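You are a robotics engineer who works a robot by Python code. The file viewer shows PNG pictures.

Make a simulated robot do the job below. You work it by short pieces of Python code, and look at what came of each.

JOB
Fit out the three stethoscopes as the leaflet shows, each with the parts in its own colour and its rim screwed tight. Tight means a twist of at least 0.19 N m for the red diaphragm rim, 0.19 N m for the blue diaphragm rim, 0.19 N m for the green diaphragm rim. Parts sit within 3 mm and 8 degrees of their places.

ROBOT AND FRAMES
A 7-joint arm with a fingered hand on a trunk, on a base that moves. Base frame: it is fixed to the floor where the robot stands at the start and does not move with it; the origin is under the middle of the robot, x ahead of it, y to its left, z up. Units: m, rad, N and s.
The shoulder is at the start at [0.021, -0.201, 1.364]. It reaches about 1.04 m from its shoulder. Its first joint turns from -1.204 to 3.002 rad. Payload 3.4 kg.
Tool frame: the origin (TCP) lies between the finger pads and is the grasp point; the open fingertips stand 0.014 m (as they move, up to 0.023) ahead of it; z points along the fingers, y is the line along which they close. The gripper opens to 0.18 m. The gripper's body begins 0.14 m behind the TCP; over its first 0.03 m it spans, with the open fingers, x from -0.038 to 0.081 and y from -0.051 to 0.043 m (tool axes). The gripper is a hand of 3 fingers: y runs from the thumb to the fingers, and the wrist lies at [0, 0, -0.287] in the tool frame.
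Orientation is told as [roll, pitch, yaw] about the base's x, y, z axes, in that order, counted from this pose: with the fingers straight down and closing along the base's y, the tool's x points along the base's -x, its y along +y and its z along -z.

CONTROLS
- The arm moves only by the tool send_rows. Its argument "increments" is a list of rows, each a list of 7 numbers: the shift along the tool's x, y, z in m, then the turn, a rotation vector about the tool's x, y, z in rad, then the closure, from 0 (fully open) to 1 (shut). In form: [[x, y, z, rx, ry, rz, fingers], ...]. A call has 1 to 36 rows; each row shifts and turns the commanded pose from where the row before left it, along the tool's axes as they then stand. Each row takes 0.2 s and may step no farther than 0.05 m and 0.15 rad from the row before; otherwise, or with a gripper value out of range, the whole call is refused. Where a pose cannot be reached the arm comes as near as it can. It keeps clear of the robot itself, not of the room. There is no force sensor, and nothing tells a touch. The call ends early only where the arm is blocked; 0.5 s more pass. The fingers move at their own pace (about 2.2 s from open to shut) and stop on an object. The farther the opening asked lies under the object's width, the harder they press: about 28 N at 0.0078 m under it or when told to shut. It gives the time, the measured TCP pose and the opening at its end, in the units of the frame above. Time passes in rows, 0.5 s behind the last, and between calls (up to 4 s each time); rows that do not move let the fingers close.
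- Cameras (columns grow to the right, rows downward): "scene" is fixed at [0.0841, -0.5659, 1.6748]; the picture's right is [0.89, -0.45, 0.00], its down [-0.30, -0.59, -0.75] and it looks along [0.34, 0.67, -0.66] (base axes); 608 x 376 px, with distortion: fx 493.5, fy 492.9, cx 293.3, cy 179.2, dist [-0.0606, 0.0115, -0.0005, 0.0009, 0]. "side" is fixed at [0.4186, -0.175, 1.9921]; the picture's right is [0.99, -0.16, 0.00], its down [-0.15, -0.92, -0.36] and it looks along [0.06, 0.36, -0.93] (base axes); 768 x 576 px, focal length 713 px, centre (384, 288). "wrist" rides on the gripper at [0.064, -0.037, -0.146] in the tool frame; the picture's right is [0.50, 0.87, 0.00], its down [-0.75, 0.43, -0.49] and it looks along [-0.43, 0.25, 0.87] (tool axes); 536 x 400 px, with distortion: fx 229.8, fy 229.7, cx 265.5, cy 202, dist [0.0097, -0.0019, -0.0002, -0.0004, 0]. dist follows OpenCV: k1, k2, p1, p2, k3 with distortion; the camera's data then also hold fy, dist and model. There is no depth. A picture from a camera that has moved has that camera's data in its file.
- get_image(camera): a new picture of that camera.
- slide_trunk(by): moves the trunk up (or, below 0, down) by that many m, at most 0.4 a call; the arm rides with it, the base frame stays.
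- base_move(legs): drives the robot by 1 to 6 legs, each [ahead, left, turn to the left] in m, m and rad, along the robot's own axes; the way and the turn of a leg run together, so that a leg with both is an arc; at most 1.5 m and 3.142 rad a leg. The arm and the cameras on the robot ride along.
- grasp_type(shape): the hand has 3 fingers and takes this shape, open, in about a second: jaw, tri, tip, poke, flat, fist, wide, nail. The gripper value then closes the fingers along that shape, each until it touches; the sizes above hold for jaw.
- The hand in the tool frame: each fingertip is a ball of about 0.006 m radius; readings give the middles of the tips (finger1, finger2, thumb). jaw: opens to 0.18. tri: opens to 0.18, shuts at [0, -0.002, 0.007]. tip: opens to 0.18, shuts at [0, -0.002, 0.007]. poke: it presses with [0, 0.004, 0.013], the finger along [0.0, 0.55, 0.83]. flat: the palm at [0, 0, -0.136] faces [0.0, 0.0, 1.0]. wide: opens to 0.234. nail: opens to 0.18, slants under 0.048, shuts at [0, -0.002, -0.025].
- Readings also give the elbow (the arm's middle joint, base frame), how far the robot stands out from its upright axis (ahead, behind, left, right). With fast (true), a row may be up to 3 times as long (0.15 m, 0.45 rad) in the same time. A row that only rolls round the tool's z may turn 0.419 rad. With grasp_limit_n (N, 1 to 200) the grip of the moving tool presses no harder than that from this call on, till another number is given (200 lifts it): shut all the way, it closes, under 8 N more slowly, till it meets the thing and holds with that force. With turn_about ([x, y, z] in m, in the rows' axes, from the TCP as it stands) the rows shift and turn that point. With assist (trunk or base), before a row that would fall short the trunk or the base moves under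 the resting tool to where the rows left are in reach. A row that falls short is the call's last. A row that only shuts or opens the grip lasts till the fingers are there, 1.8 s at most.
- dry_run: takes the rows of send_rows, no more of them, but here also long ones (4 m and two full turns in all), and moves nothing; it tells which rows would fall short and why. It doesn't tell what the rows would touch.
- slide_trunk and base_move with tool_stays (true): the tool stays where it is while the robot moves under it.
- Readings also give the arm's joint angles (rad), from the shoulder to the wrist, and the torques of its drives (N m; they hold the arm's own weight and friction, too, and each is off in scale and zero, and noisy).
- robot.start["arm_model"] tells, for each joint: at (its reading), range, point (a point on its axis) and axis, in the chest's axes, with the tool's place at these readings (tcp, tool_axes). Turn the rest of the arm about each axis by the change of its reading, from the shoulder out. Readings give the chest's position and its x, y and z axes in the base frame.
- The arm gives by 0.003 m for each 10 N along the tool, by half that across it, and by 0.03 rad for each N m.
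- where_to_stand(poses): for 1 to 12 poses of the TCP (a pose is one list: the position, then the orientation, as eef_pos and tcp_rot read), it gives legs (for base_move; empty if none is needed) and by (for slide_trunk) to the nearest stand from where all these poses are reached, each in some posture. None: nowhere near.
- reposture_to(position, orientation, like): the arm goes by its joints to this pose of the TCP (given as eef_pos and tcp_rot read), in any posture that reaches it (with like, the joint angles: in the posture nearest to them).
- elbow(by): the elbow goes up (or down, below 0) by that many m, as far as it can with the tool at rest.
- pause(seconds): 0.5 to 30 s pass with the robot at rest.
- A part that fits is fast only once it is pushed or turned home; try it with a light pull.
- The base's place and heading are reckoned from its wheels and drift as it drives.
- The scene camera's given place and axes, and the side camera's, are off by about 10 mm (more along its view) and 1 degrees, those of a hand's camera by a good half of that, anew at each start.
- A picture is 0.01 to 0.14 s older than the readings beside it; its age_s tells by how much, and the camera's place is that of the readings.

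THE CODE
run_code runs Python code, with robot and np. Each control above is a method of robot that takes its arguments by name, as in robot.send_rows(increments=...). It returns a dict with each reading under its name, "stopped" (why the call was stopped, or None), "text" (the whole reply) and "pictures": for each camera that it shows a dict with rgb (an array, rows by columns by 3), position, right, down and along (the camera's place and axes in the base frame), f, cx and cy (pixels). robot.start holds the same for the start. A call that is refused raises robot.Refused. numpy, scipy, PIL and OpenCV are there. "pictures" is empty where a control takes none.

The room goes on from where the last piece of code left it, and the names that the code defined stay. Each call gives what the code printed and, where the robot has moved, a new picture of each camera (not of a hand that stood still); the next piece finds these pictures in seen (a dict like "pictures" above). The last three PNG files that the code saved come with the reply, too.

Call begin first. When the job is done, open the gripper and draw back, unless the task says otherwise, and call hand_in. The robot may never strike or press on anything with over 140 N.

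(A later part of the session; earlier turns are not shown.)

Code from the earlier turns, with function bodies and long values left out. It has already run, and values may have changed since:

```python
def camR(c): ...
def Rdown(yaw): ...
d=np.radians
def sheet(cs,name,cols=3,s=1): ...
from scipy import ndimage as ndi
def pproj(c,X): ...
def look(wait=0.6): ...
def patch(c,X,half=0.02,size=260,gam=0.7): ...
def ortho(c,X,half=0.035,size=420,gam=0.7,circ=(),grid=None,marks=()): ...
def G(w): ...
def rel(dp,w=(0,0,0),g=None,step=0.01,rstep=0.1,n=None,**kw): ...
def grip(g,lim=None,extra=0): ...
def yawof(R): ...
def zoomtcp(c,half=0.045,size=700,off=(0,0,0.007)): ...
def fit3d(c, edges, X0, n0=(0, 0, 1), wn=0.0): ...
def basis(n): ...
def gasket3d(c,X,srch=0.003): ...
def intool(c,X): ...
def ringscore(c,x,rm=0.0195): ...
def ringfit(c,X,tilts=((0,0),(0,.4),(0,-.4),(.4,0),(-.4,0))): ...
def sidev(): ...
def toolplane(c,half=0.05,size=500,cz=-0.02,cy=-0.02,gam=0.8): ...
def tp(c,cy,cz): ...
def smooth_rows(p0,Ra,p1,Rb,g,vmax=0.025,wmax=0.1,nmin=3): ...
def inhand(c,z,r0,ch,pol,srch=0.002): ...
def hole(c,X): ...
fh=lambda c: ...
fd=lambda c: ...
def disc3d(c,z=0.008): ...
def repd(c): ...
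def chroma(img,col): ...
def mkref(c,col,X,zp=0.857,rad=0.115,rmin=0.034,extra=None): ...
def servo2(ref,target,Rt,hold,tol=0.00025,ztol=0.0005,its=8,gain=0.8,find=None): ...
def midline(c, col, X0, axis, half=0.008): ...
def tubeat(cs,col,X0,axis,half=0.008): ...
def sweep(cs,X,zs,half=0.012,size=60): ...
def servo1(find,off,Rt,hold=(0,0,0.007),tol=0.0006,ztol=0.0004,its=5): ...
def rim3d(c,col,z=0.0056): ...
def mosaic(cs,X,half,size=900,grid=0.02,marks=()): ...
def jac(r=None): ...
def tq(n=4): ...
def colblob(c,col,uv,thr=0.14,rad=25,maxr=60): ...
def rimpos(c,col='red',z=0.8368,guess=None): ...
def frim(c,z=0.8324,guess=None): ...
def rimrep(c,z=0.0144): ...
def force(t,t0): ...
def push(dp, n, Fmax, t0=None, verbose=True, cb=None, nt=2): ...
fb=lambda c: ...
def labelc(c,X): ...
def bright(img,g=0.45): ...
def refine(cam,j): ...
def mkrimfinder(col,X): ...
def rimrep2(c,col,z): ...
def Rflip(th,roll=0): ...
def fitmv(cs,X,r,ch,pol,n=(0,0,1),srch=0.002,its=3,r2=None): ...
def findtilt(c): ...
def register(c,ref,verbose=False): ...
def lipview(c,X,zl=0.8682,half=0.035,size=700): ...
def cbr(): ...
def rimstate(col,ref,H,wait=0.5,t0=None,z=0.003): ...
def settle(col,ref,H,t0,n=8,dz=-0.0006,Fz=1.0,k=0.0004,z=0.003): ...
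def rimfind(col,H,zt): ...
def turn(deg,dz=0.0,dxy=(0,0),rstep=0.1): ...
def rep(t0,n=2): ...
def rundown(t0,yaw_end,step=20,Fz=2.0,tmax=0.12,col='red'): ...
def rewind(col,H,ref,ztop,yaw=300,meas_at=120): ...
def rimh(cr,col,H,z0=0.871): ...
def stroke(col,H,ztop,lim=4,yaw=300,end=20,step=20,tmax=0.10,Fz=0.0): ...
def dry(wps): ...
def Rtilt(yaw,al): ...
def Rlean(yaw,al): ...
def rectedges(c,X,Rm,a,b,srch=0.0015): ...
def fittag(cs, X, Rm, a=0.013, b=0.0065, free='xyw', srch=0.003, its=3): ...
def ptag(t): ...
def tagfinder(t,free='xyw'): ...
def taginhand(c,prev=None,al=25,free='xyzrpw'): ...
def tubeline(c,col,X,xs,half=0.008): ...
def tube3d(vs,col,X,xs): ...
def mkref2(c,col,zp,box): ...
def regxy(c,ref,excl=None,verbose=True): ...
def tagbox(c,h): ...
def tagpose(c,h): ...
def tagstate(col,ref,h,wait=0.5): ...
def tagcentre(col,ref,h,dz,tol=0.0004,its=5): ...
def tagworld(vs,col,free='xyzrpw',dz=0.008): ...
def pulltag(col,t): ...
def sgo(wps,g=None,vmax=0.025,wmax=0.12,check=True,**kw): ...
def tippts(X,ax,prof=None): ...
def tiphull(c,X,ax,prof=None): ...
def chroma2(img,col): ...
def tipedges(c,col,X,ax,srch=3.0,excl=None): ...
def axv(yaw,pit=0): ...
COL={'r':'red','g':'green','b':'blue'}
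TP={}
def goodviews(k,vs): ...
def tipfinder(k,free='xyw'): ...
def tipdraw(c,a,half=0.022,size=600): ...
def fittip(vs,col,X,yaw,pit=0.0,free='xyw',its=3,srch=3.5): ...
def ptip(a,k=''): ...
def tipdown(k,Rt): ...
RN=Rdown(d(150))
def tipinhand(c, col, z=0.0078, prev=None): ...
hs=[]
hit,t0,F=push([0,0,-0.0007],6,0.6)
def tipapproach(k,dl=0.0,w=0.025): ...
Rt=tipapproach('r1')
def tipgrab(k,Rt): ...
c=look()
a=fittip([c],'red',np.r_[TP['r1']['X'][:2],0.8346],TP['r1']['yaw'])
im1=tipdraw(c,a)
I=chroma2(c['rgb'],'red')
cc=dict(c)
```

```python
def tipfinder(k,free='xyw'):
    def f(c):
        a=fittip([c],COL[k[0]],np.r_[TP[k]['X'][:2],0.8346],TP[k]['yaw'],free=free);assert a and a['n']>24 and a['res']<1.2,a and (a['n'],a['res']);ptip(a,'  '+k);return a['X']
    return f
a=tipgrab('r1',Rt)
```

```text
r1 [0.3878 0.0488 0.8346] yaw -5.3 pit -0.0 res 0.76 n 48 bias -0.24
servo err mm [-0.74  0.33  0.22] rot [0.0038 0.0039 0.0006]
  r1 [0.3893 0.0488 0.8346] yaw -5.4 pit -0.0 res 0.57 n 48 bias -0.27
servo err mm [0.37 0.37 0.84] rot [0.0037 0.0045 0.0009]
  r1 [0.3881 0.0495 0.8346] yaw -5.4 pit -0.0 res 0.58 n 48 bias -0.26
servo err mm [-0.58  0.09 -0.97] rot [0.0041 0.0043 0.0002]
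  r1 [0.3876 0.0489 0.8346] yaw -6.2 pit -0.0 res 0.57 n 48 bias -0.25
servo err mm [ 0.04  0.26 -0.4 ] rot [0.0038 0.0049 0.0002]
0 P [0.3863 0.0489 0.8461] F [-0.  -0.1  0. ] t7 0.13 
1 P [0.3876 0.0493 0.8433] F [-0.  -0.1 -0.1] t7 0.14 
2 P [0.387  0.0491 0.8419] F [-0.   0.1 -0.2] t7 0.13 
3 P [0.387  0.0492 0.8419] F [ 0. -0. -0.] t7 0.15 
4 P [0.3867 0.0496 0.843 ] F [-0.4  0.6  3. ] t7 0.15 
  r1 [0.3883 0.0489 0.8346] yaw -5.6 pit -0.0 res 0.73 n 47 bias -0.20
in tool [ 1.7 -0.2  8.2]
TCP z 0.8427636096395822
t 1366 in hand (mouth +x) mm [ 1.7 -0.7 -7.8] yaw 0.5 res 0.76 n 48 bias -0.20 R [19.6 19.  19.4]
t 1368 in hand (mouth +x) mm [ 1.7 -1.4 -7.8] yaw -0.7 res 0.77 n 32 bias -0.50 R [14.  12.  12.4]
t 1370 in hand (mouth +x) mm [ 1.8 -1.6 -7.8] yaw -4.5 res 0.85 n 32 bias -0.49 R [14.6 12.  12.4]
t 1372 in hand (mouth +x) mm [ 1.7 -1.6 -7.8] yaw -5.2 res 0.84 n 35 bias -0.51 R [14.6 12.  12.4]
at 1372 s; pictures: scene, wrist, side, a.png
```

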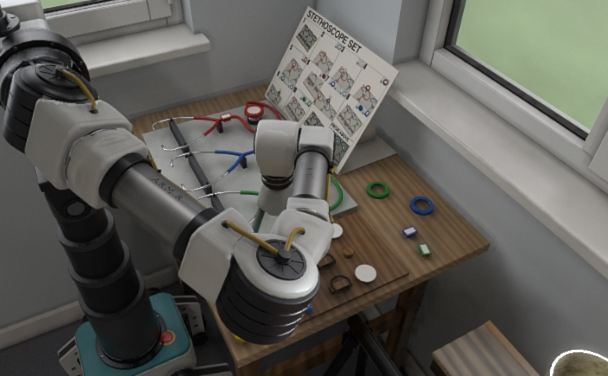

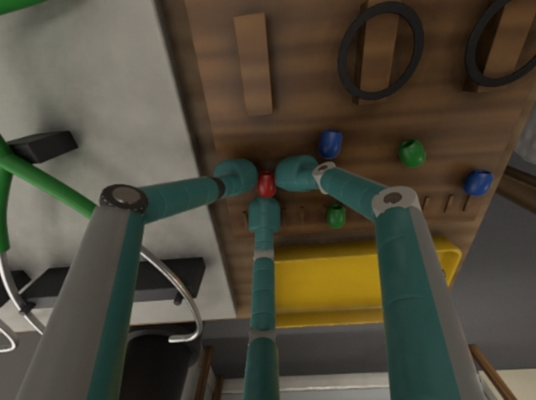

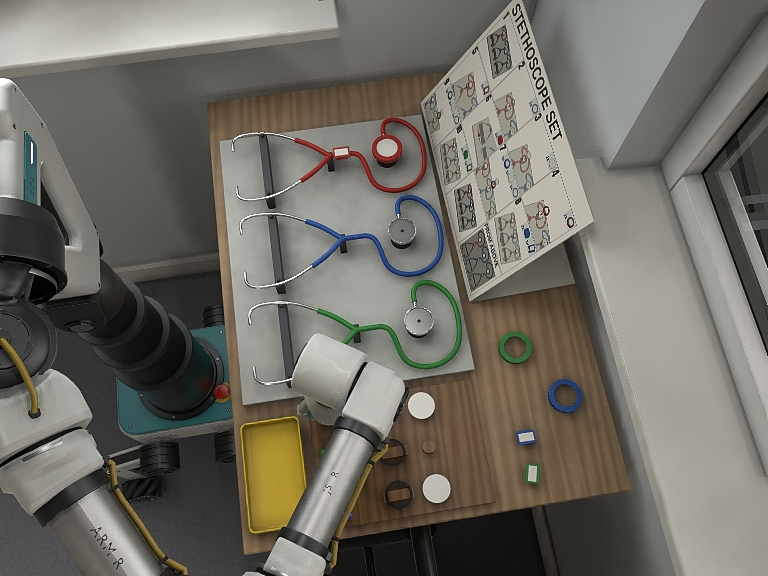

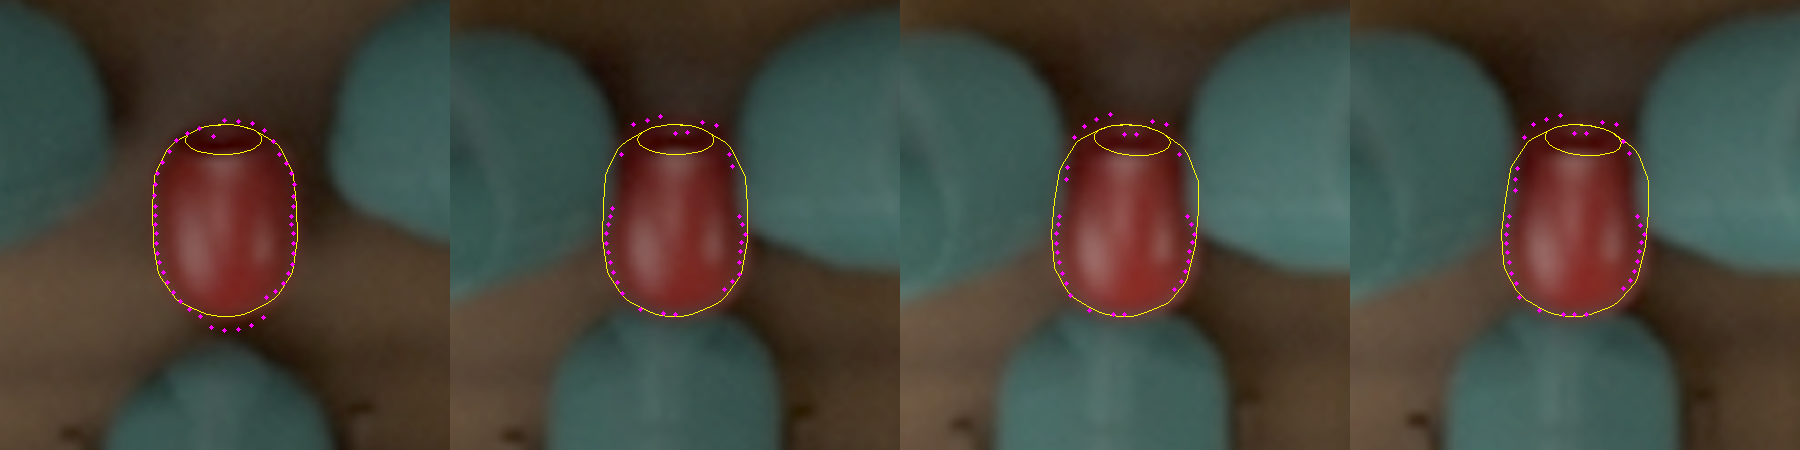

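```python
ZT=0.0086
for p,yw in [((0.388,0.05,0.895),140),((0.38,0.16,0.915),125),((0.33,0.36,0.915),90),((0.265,0.50,0.91),62)]:
    sgo([(np.array(p),Rdown(d(yw)))],vmax=0.018,wmax=0.08)
    a=tipinhand(look(),'red',ZT)
END={'red-':np.array([0.2630,0.4840,0.8678]),'red+':np.array([0.2638,0.5560,0.8678])}
def tipoff(a): return RN.T@a['X']
E=END['red-'];u=axv(d(269.4));Rt=Rdown(d(150+269.4-np.degrees(a['yaw'])));print(yawof(Rt))
sgo([(E-u*0.0145-Rt@tipoff(a)+np.array([0,0,0.012]),Rt),(E-u*0.0145-Rt@tipoff(a),Rt)],vmax=0.008)
c=look();a=tipinhand(c,'red',ZT)
sheet([tipdraw(a['ct'],a,size=700),ortho(c,E,0.035,700,grid=0.005)],'a.png',2)
```

```text
t 1374 in hand (mouth +x) mm [ 1.3 -1.6 -8.6] yaw -2.5 res 0.42 n 36 bias -0.56 R [14.6 12.  12.4]
t 1377 in hand (mouth +x) mm [ 1.2 -1.4 -8.6] yaw 0.9 res 0.44 n 38 bias -0.95 R [14.6 12.  12.4]
t 1382 in hand (mouth +x) mm [ 1.6 -1.5 -8.6] yaw 1.9 res 0.72 n 31 bias -0.82 R [14.6 12.  12.4]
t 1386 in hand (mouth +x) mm [ 1.5 -1.7 -8.6] yaw 3.0 res 0.38 n 34 bias -1.02 R [14.6 12.  12.4]
56.42241113213131
t 1389 in hand (mouth +x) mm [ 1.7 -1.9 -8.6] yaw 0.9 res 0.33 n 33 bias -0.88 R [15.9 11.4 12.4]
at 1389 s; pictures: scene, wrist, side, a.png
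```

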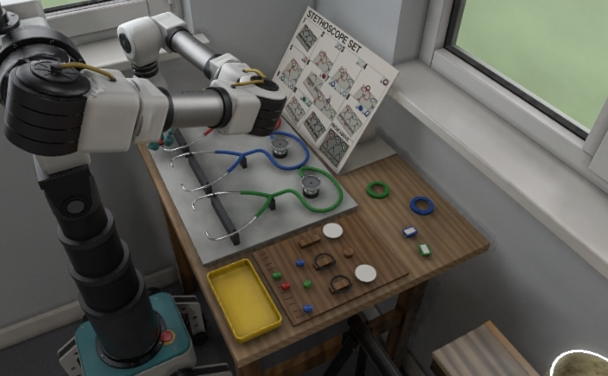

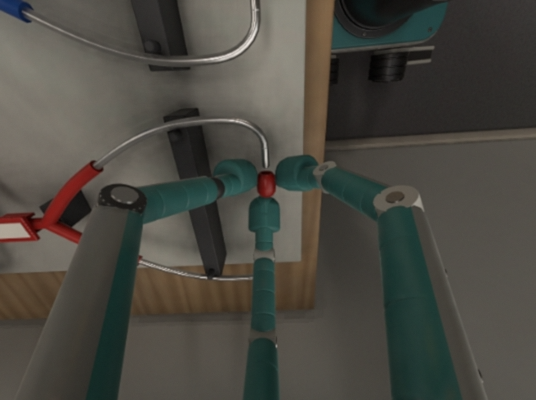

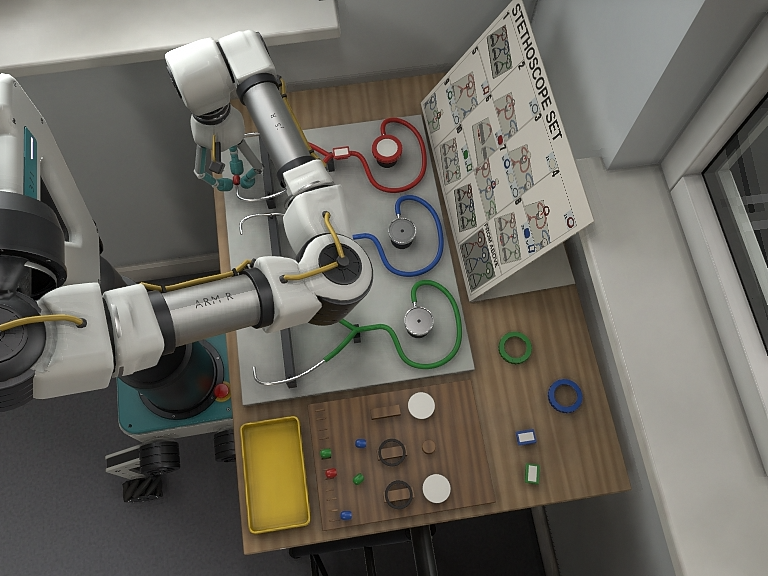

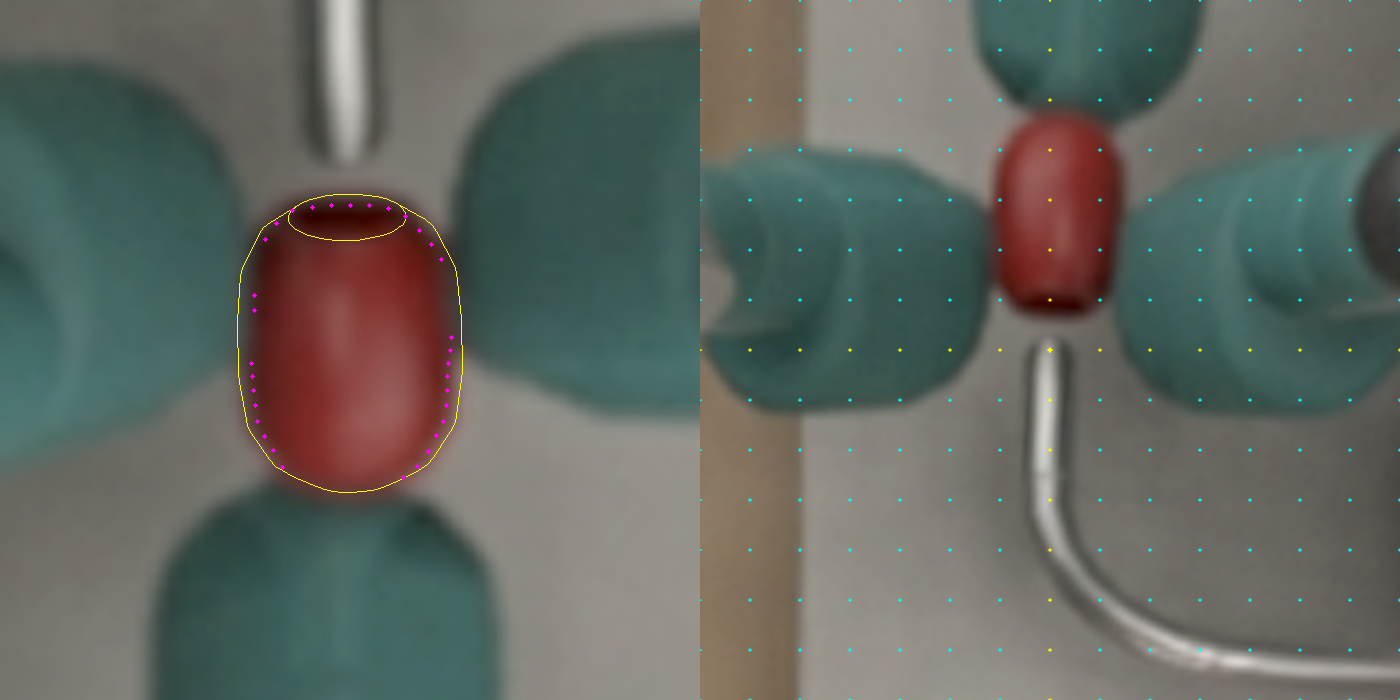

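```python
def tubelat(c,E,u,s0=0.003,s1=0.012):
    # lateral offset (along left of u) of the steel tube's axis, by mirror symmetry
    l=np.array([-u[1],u[0],0]);ss=np.arange(s0,s1,0.0005);ts=np.arange(-0.0075,0.00751,0.0001)
    P=E+ss[:,None,None]*u+ts[None,:,None]*l;uv=pproj((c['position'],camR(c)),P.reshape(-1,3))
    V=ndi.map_coordinates(c['rgb'].astype(float).mean(2),[uv[:,1],uv[:,0]],order=3).reshape(len(ss),len(ts)).mean(0)
    g=ndi.gaussian_filter1d(V,3,order=1);n=len(ts)//2;best=[]
    for k in range(-30,31):
        a=g[n+k+1:n+k+33];b=g[n+k-1:n+k-33:-1];best.append(-(a*b).sum())
    k=np.argmax(best)-30;return k*0.0001
def tipstate(col,E,u,wait=0.4,draw=False):
    c=look(wait);a=tipinhand(c,col,ZT);l=np.array([-u[1],u[0],0])
    Rw=c['R']@RN.T;X=c['P']+Rw@a['X'];ax=Rw@axv(a['yaw']);M=X+ax*0.0085
    s=(M-E)@u;lt=tubelat(c,E,u,max(0.003,s+0.006),max(0.012,s+0.011))
    e=np.array([s,(M-E)@l-lt,M[2]-E[2]]);print('   mouth past end %.1f lat %.1f (tube %.1f) dz %.1f mm, yaw err %.1f'%(e[0]*1e3,e[1]*1e3,lt*1e3,e[2]*1e3,np.degrees(np.arctan2(ax@l,ax@u))))
    a['c']=c;return e,a
def tipalign(col,E,u,s=-0.003,its=5):
    l=np.array([-u[1],u[0],0])
    for i in range(its):
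        e,a=tipstate(col,E,u)
        if abs(e[1])<0.0004 and abs(e[2])<0.0006 and e[0]>s-0.0012: break
        rel(0.8*((s-e[0])*u-e[1]*l-np.array([0,0,e[2]])))
    return e,a
def tipfeed(col,E,u,t0,n,step=0.001,Fmax=1.0):
    l=np.array([-u[1],u[0],0])
    for i in range(n):
        rel(u*step);F=force(tq(2),t0);Fl=np.array([F@u,F@l,F[2]]);print('F along,left,up',Fl.round(1));e,a=tipstate(col,E,u,0)
        if np.linalg.norm(F)>Fmax: break
    return e,a,Fl
hs.clear()
e,a=tipalign('red',E,u)
t0=tq(3)
e,a,Fl=tipfeed('red',E,u,t0,14)
sheet([tipdraw(a['ct'],a,size=450) for a in hs[-8:]],'a.png',4)
```

```text
Traceback (most recent call last):
  File "code142", line 19, in tipalign
    e,a=tipstate(col,E,u)
        ~~~~~~~~^^^^^^^^^
  File "code142", line 11, in tipstate
    c=look(wait);a=tipinhand(c,col,ZT);l=np.array([-u[1],u[0],0])
  File "code22", line 29, in look
    def look(wait=0.6): return cal(snap(wait))
                                   ~~~~^^^^^^
  File "code17", line 3, in snap
    if wait: st.r=robot.pause(seconds=wait)
                  ~~~~~~~~~~~^^^^^^^^^^^^^^
Refused: 0.4 is not a number from 0.5 to 30
at 1389 s; pictures: none, as the robot has not moved
```

```python
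tipstate.__defaults__=(0.5,False)
hs.clear()
e,a=tipalign('red',E,u)
t0=tq(3)
e,a,Fl=tipfeed('red',E,u,t0,14)
sheet([tipdraw(a['ct'],a,size=450) for a in hs[-8:]],'a.png',4)
```

```text
t 1390 in hand (mouth +x) mm [ 1.7 -1.9 -8.6] yaw -0.3 res 0.32 n 37 bias -0.95 R [15.9 11.4 12.4]
   mouth past end -5.7 lat 0.3 (tube -0.3) dz -1.7 mm, yaw err -3.7
t 1391 in hand (mouth +x) mm [ 1.7 -1.9 -8.6] yaw 0.3 res 0.33 n 37 bias -0.96 R [15.9 11.4 12.4]
   mouth past end -3.4 lat -0.4 (tube -0.6) dz -0.1 mm, yaw err -3.1
F along,left,up [-0.  -0.  -0.1]
t 1394 in hand (mouth +x) mm [ 1.6 -2.1 -8.6] yaw 2.5 res 0.29 n 33 bias -0.88 R [15.9 12.5 12.4]
   mouth past end -3.5 lat -0.3 (tube -0.6) dz -0.1 mm, yaw err -0.9
F along,left,up [-0.4  0.7 -0. ]
t 1395 in hand (mouth +x) mm [ 1.1 -1.9 -8.6] yaw -1.2 res 0.45 n 32 bias -1.18 R [14.9 12.6 12.4]
   mouth past end -2.7 lat -0.4 (tube -0.9) dz -0.8 mm, yaw err -4.6
F along,left,up [-0.7  0.5  1. ]
t 1397 in hand (mouth +x) mm [ 1.2 -1.9 -8.6] yaw -0.1 res 0.41 n 34 bias -1.08 R [14.9 11.6 12.4]
   mouth past end -1.2 lat -0.1 (tube -0.4) dz -1.2 mm, yaw err -3.5
at 1397 s; pictures: scene, wrist, side, a.png
```

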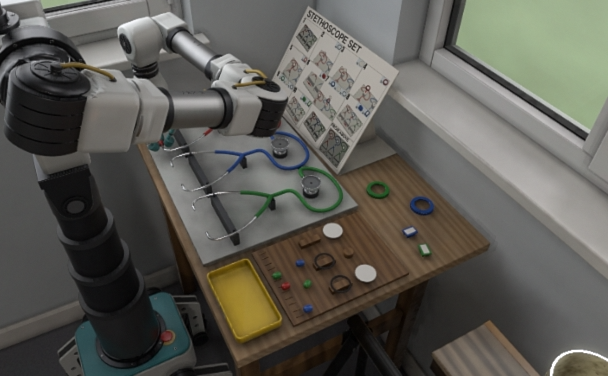

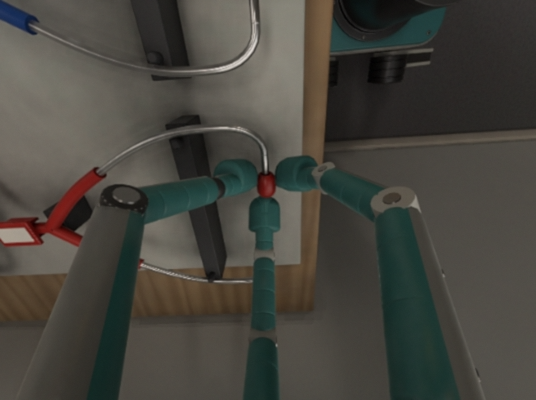

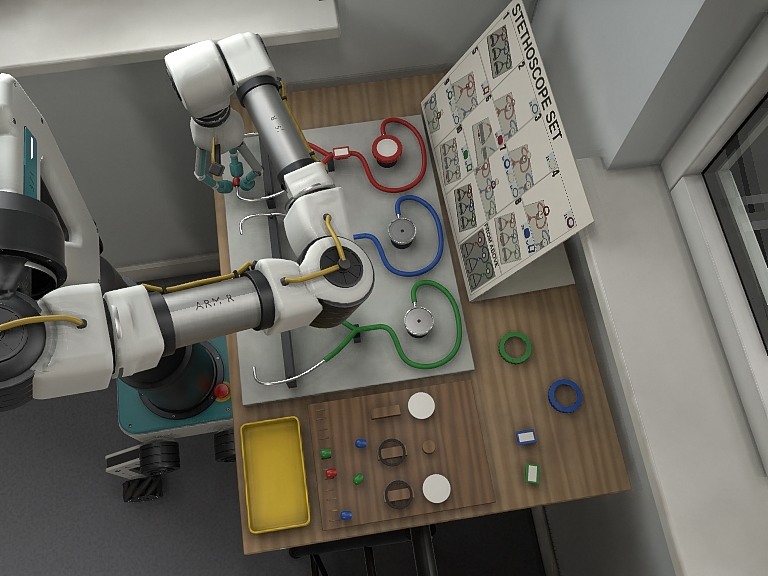

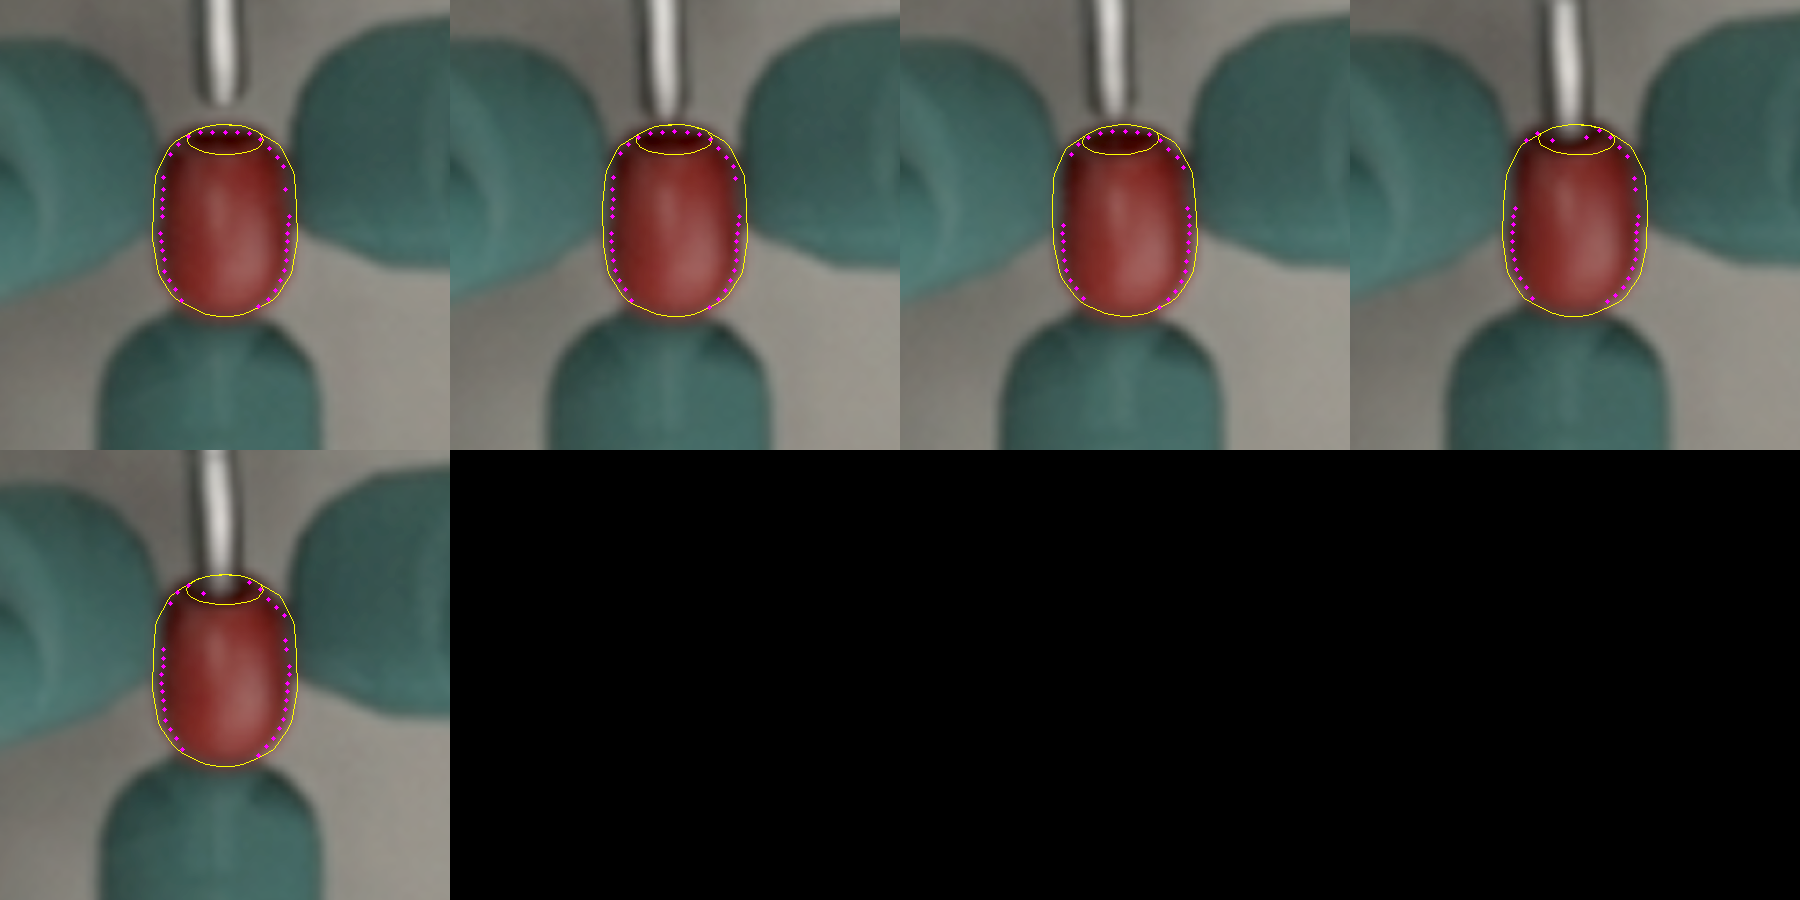

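```python
def tipcomply(col,E,u,t0,n,step=0.0008,Fstop=2.0,k=0.0006,Fl=None):
    l=np.array([-u[1],u[0],0])
    if Fl is None: F=force(tq(2),t0);Fl=np.array([F@u,F@l,F[2]])
    for i in range(n):
        lat=np.clip(np.where(np.abs(Fl[1:])>0.3,Fl[1:],0)*k,-0.0006,0.0006)
        adv=step if np.linalg.norm(Fl[1:])<0.8 else 0
        rel(u*adv+l*lat[0]+np.array([0,0,lat[1]]));F=force(tq(2),t0);Fl=np.array([F@u,F@l,F[2]]);print('F along,left,up',Fl.round(1));e,a=tipstate(col,E,u,0)
        if -Fl[0]>Fstop or np.linalg.norm(Fl)>4: break
    return e,a,Fl
hs.clear()
e,a,Fl=tipcomply('red',E,u,t0,8,Fl=Fl)
sheet([tipdraw(a['ct'],a,size=450) for a in hs[-8:]],'a.png',4)
```

```text
F along,left,up [-0.8  0.2  0.4]
t 1398 in hand (mouth +x) mm [ 1.3 -1.9 -8.6] yaw -0.0 res 0.43 n 34 bias -1.08 R [14.9 11.6 12.4]
   mouth past end -1.1 lat 0.0 (tube -0.4) dz -0.7 mm, yaw err -3.4
F along,left,up [-0.9  0.3 -0.4]
t 1400 in hand (mouth +x) mm [ 0.8 -1.7 -8.6] yaw -2.3 res 0.46 n 32 bias -1.07 R [13.9 13.6 12.4]
   mouth past end -1.3 lat -0.2 (tube -1.1) dz -0.0 mm, yaw err -5.7
F along,left,up [-2.1 -0.5 -0.1]
t 1401 in hand (mouth +x) mm [ 0.8 -1.8 -8.6] yaw -0.4 res 0.31 n 31 bias -0.92 R [14.3 13.6 12.4]
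   mouth past end -0.0 lat 0.3 (tube -0.5) dz 0.6 mm, yaw err -3.8
at 1401 s; pictures: scene, wrist, side, a.png
```

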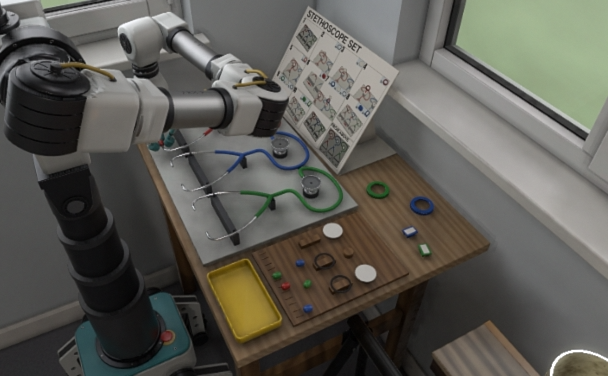

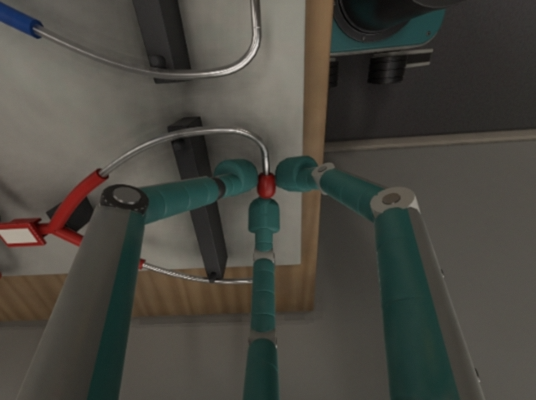

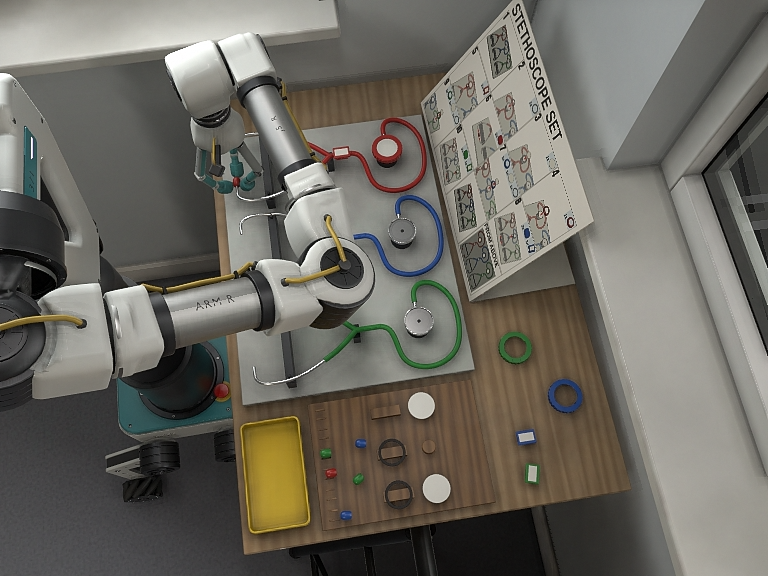

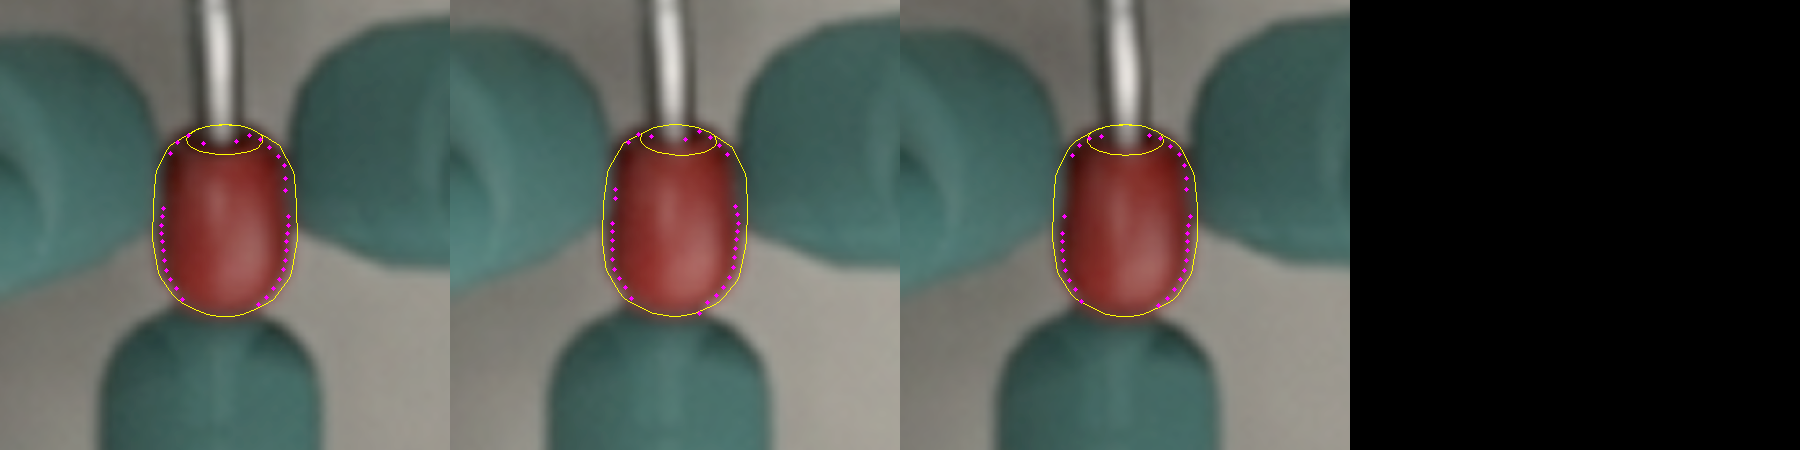

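```python
rel(-u*0.006,step=0.002)
e,a=tipstate('red',E,u)
rel([0,0,0.0125-e[2]],step=0.003)
rel(u*(0.0085+0.005-e[0]),step=0.004)
e,a=tipstate('red',E,u)
rel(-e[1]*np.array([-u[1],u[0],0]))
t0=tq(4);zs=[]
for i in range(16):
    rel([0,0,-0.0005]);F=force(tq(2),t0);c=look(0);zs.append(c['P'][2]);print(i,c['P'].round(4),F.round(1))
    if F[2]>0.6: break
zs=np.array(zs);zc=np.mean(zs+0.0005*(np.arange(len(zs))-(len(zs)-1))*1) ;print('commanded-line z at last step',zc,'-> tube axis',zc+F[2]/3000-ZT-0.0065-0.0024)
e,a=tipstate('red',E,u,0)
rel([0,0,0.003])
sheet([tipdraw(a['ct'],a,size=450) for a in hs[-3:]],'a.png',3)
```

```text
t 1403 in hand (mouth +x) mm [ 1.8 -1.8 -8.6] yaw 2.1 res 0.34 n 34 bias -0.98 R [14.3 13.6 12.4]
   mouth past end -5.3 lat 0.9 (tube -0.4) dz 0.9 mm, yaw err -1.2
t 1406 in hand (mouth +x) mm [ 1.9 -1.8 -8.6] yaw 1.9 res 0.36 n 35 bias -0.97 R [14.3 13.6 12.4]
   mouth past end 13.9 lat -1.1 (tube 1.7) dz 11.8 mm, yaw err -1.4
0 [0.2668 0.4794 0.8873] [-0.  -0.1 -0.1]
1 [0.2665 0.4799 0.8871] [ 0.1 -0.1 -0.1]
2 [0.2675 0.48   0.8874] [ 0.1 -0.   0.3]
3 [0.2665 0.4809 0.8865] [-0.   0.1  0.1]
4 [0.2665 0.4805 0.886 ] [0.1 0.  0.7]
commanded-line z at last step 0.8858726828670893 -> tube axis 0.8685976951774658
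t 1416 in hand (mouth +x) mm [ 1.7 -2.1 -8.6] yaw 1.6 res 0.41 n 33 bias -0.96 R [15.1 11.7 11.7]
   mouth past end 13.5 lat 0.7 (tube 0.4) dz 9.6 mm, yaw err -1.8
at 1416 s; pictures: scene, wrist, side, a.png
```

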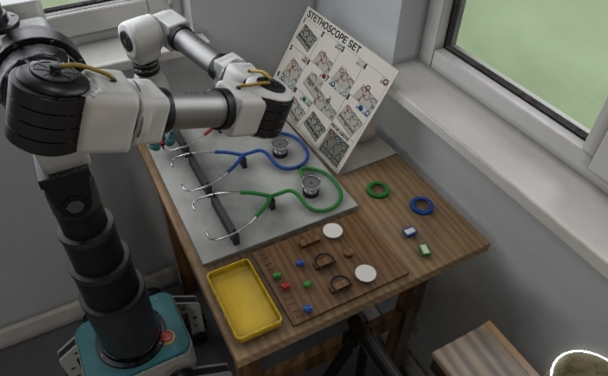

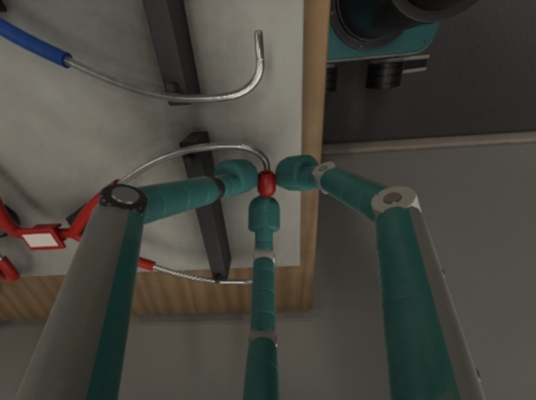

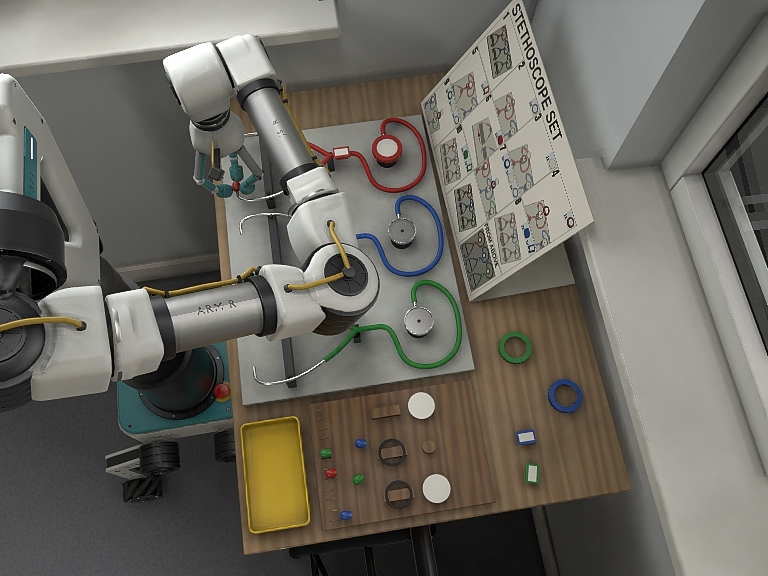

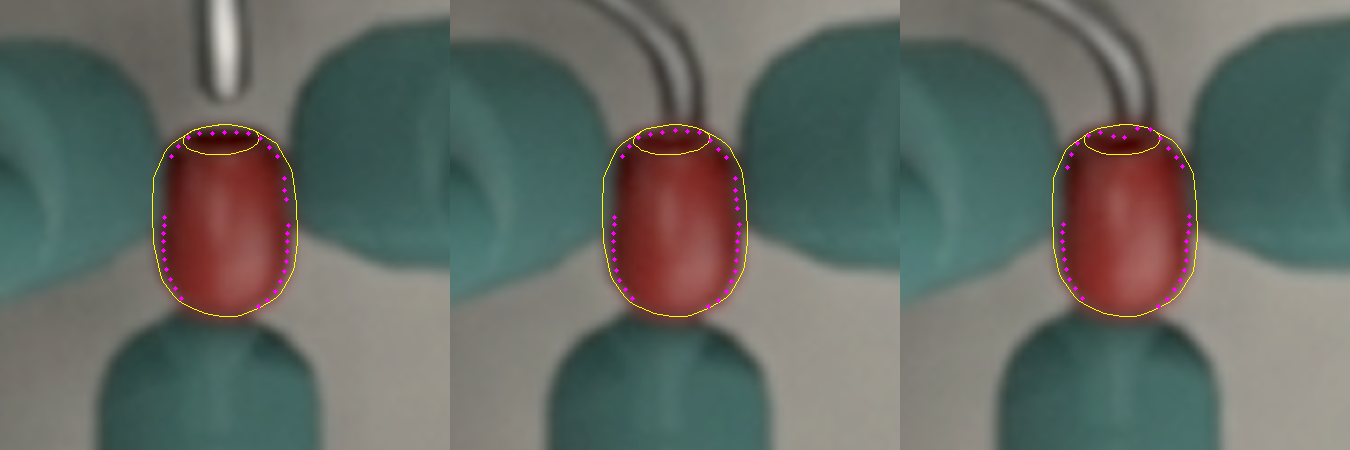

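```python
E=END['red-']=np.array([0.2630,0.4840,0.8686]);END['red+'][2]=0.8686
rel(-u*0.0195,w=[0,0,d(1.8)],step=0.004)
rel([0,0,-0.0115],step=0.003)
hs.clear()
e,a=tipalign('red',E,u,s=-0.004)
t0=tq(3)
e,a,Fl=tipcomply('red',E,u,t0,12,step=0.0007,Fstop=1.5)
sheet([tipdraw(a['ct'],a,size=450) for a in hs[-8:]],'a.png',4)
```

```text
t 1420 in hand (mouth +x) mm [ 2.  -1.9 -8.6] yaw 3.3 res 0.33 n 33 bias -0.93 R [14.1 11.7 11.7]
   mouth past end -5.3 lat 2.4 (tube -0.6) dz -0.2 mm, yaw err 1.8
t 1421 in hand (mouth +x) mm [ 2.  -2.  -8.6] yaw 2.9 res 0.31 n 34 bias -0.99 R [14.1 11.7 11.7]
   mouth past end -3.0 lat 0.2 (tube -1.3) dz 0.7 mm, yaw err 1.4
t 1422 in hand (mouth +x) mm [ 2.  -1.9 -8.6] yaw 3.2 res 0.32 n 35 bias -0.97 R [14.1 11.7 11.7]
   mouth past end -4.1 lat 0.7 (tube 0.4) dz 0.0 mm, yaw err 1.6
t 1423 in hand (mouth +x) mm [ 1.9 -1.7 -8.6] yaw 1.6 res 0.40 n 35 bias -1.00 R [14.3 11.7 11.7]
   mouth past end -5.0 lat -0.3 (tube -0.2) dz -0.9 mm, yaw err 0.2
t 1424 in hand (mouth +x) mm [ 1.9 -1.8 -8.6] yaw 1.0 res 0.40 n 34 bias -1.03 R [14.3 11.7 11.7]
   mouth past end -4.8 lat -0.4 (tube -0.2) dz -0.5 mm, yaw err -0.4
F along,left,up [ 0.  -0.1 -0.1]
t 1427 in hand (mouth +x) mm [ 2.1 -1.8 -8.6] yaw 2.2 res 0.39 n 35 bias -1.06 R [13.4 11.7 11.7]
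   mouth past end -4.5 lat -0.2 (tube -0.2) dz -0.6 mm, yaw err 0.7
F along,left,up [ 0.  -0.1 -0.1]
t 1429 in hand (mouth +x) mm [ 1.9 -1.7 -8.6] yaw -0.9 res 0.43 n 37 bias -1.05 R [13.8 12.4 11.7]
   mouth past end -3.8 lat -0.0 (tube -0.6) dz 0.9 mm, yaw err -2.4
F along,left,up [-0.2 -0.3 -0.5]
t 1430 in hand (mouth +x) mm [ 1.7 -1.8 -8.6] yaw -0.5 res 0.33 n 32 bias -0.93 R [13.8 12.1 11.7]
   mouth past end -2.7 lat -0.3 (tube -0.7) dz 0.8 mm, yaw err -2.0
F along,left,up [-0. -0.  0.]
t 1432 in hand (mouth +x) mm [ 1.8 -1.8 -8.6] yaw 1.1 res 0.35 n 35 bias -0.98 R [13.8 12.1 11.7]
   mouth past end -2.7 lat -0.1 (tube -0.7) dz 0.8 mm, yaw err -0.4
F along,left,up [-0.7  0.7 -0. ]
t 1433 in hand (mouth +x) mm [ 1.7 -1.8 -8.6] yaw -0.6 res 0.46 n 32 bias -1.14 R [13.8 12.1 11.7]
   mouth past end -1.3 lat -0.5 (tube -0.9) dz -0.4 mm, yaw err -2.2
F along,left,up [-1.5 -0.1  0. ]
t 1435 in hand (mouth +x) mm [ 1.4 -1.8 -8.6] yaw 1.6 res 0.37 n 35 bias -1.04 R [13.8 12.1 11.7]
   mouth past end -0.7 lat 0.3 (tube -0.3) dz -0.6 mm, yaw err 0.1
F along,left,up [-0.8  0.   0.4]
t 1436 in hand (mouth +x) mm [ 1.5 -1.9 -8.6] yaw 0.6 res 0.39 n 31 bias -1.02 R [13.8 12.1 11.7]
   mouth past end -0.8 lat 0.3 (tube -0.6) dz -1.0 mm, yaw err -0.9
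F along,left,up [-2.1  0.7  0.2]
t 1438 in hand (mouth +x) mm [ 0.9 -1.8 -8.6] yaw -0.8 res 0.37 n 31 bias -1.15 R [13.8 12.6 11.7]
   mouth past end -0.3 lat -0.3 (tube -0.3) dz -0.5 mm, yaw err -2.3
at 1437 s; pictures: scene, wrist, side, a.png
```

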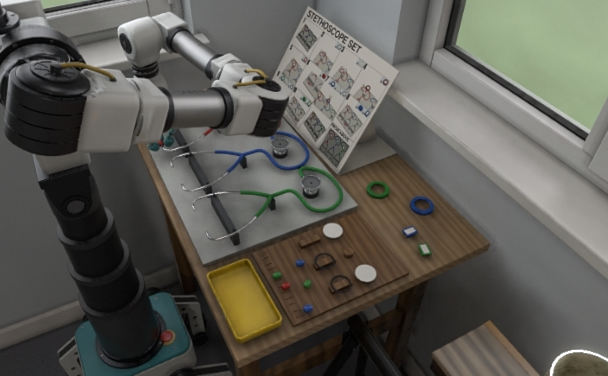

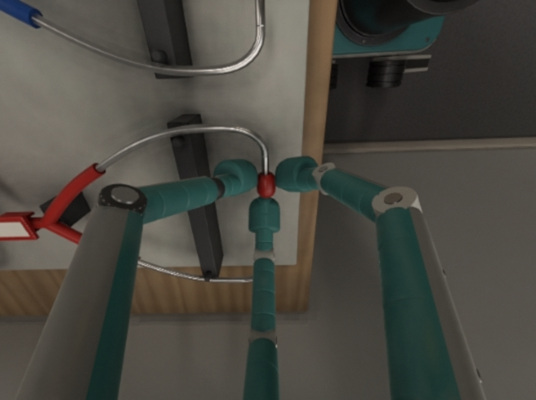

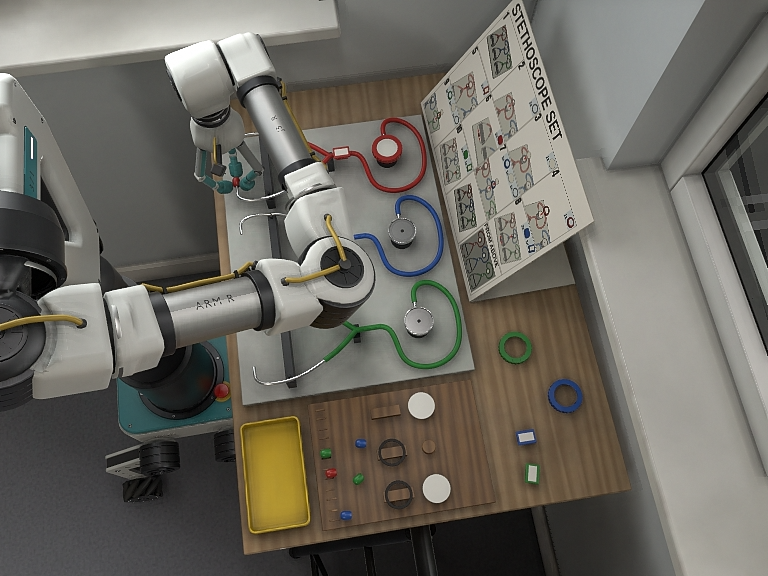

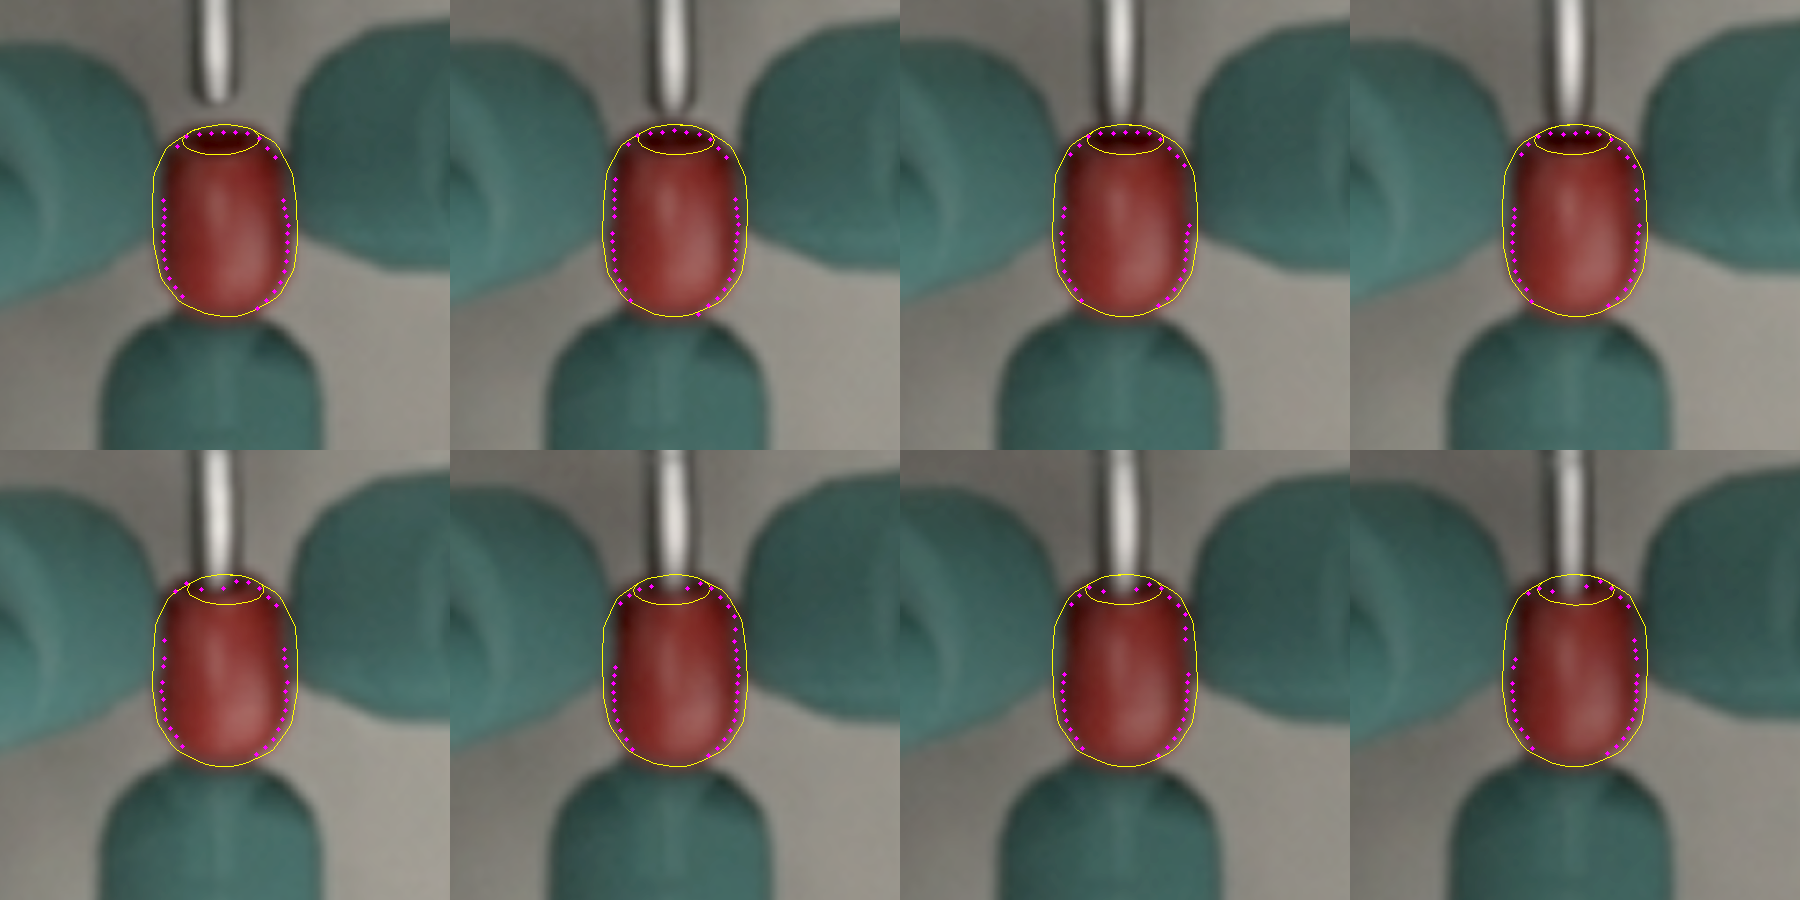

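```python
l=np.array([-u[1],u[0],0]);PR=[]
def probe(dz,dl=0.0,nmax=10):
    rel(-u*0.004,step=0.002)
    for i in range(3):
        e,a=tipstate('red',E,u)
        if abs(e[2]-dz)<0.0005 and abs(e[1]-dl)<0.0004: break
        rel(0.8*((-0.004-e[0])*u+(dl-e[1])*l+np.array([0,0,dz-e[2]])))
    t0=tq(2);es=[]
    for i in range(nmax):
        rel(u*0.0008);F=force(tq(2),t0);Fl=np.array([F@u,F@l,F[2]]);e,a=tipstate('red',E,u,0);es.append(e)
        if np.linalg.norm(Fl)>1.0: break
    print('>>> dz',dz,'end',(e*1000).round(1),'mean lat,dz',(np.mean(es,0)[1:]*1000).round(1),'F',Fl.round(1));PR.append(a);return e,Fl
import io,contextlib
def quiet(f,*a,**k):
    b=io.StringIO()
    try:
        with contextlib.redirect_stdout(b): r=f(*a,**k)
    except Exception:
        print(b.getvalue()[-1500:]);raise
    print('\n'.join(x for x in b.getvalue().splitlines() if x.startswith('>>>') or 'STOP' in x));return r
for dz in (-0.0015,-0.003,0.0008,0.002):
    e,Fl=quiet(probe,dz)
    if e[0]>0.002: break
sheet([tipdraw(a['ct'],a,size=450) for a in PR],'a.png',4)
```

```text
>>> dz -0.0015 end [ 0.2 -0.8 -1.1] mean lat,dz [-0.6 -1.4] F [-2.   0.7 -0.2]
>>> dz -0.003 end [ 0.1 -0.3 -3.9] mean lat,dz [-0.8 -3.4] F [-1.9  0.  -0.3]
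>>> dz 0.0008 end [ 0.1  0.6 -0.2] mean lat,dz [0.5 0.9] F [-1.   0.9  0.3]
>>> dz 0.002 end [-1.3  0.   1.5] mean lat,dz [0.3 1.7] F [-0.4  0.1 -1. ]
at 1489 s; pictures: scene, wrist, side, a.png
```

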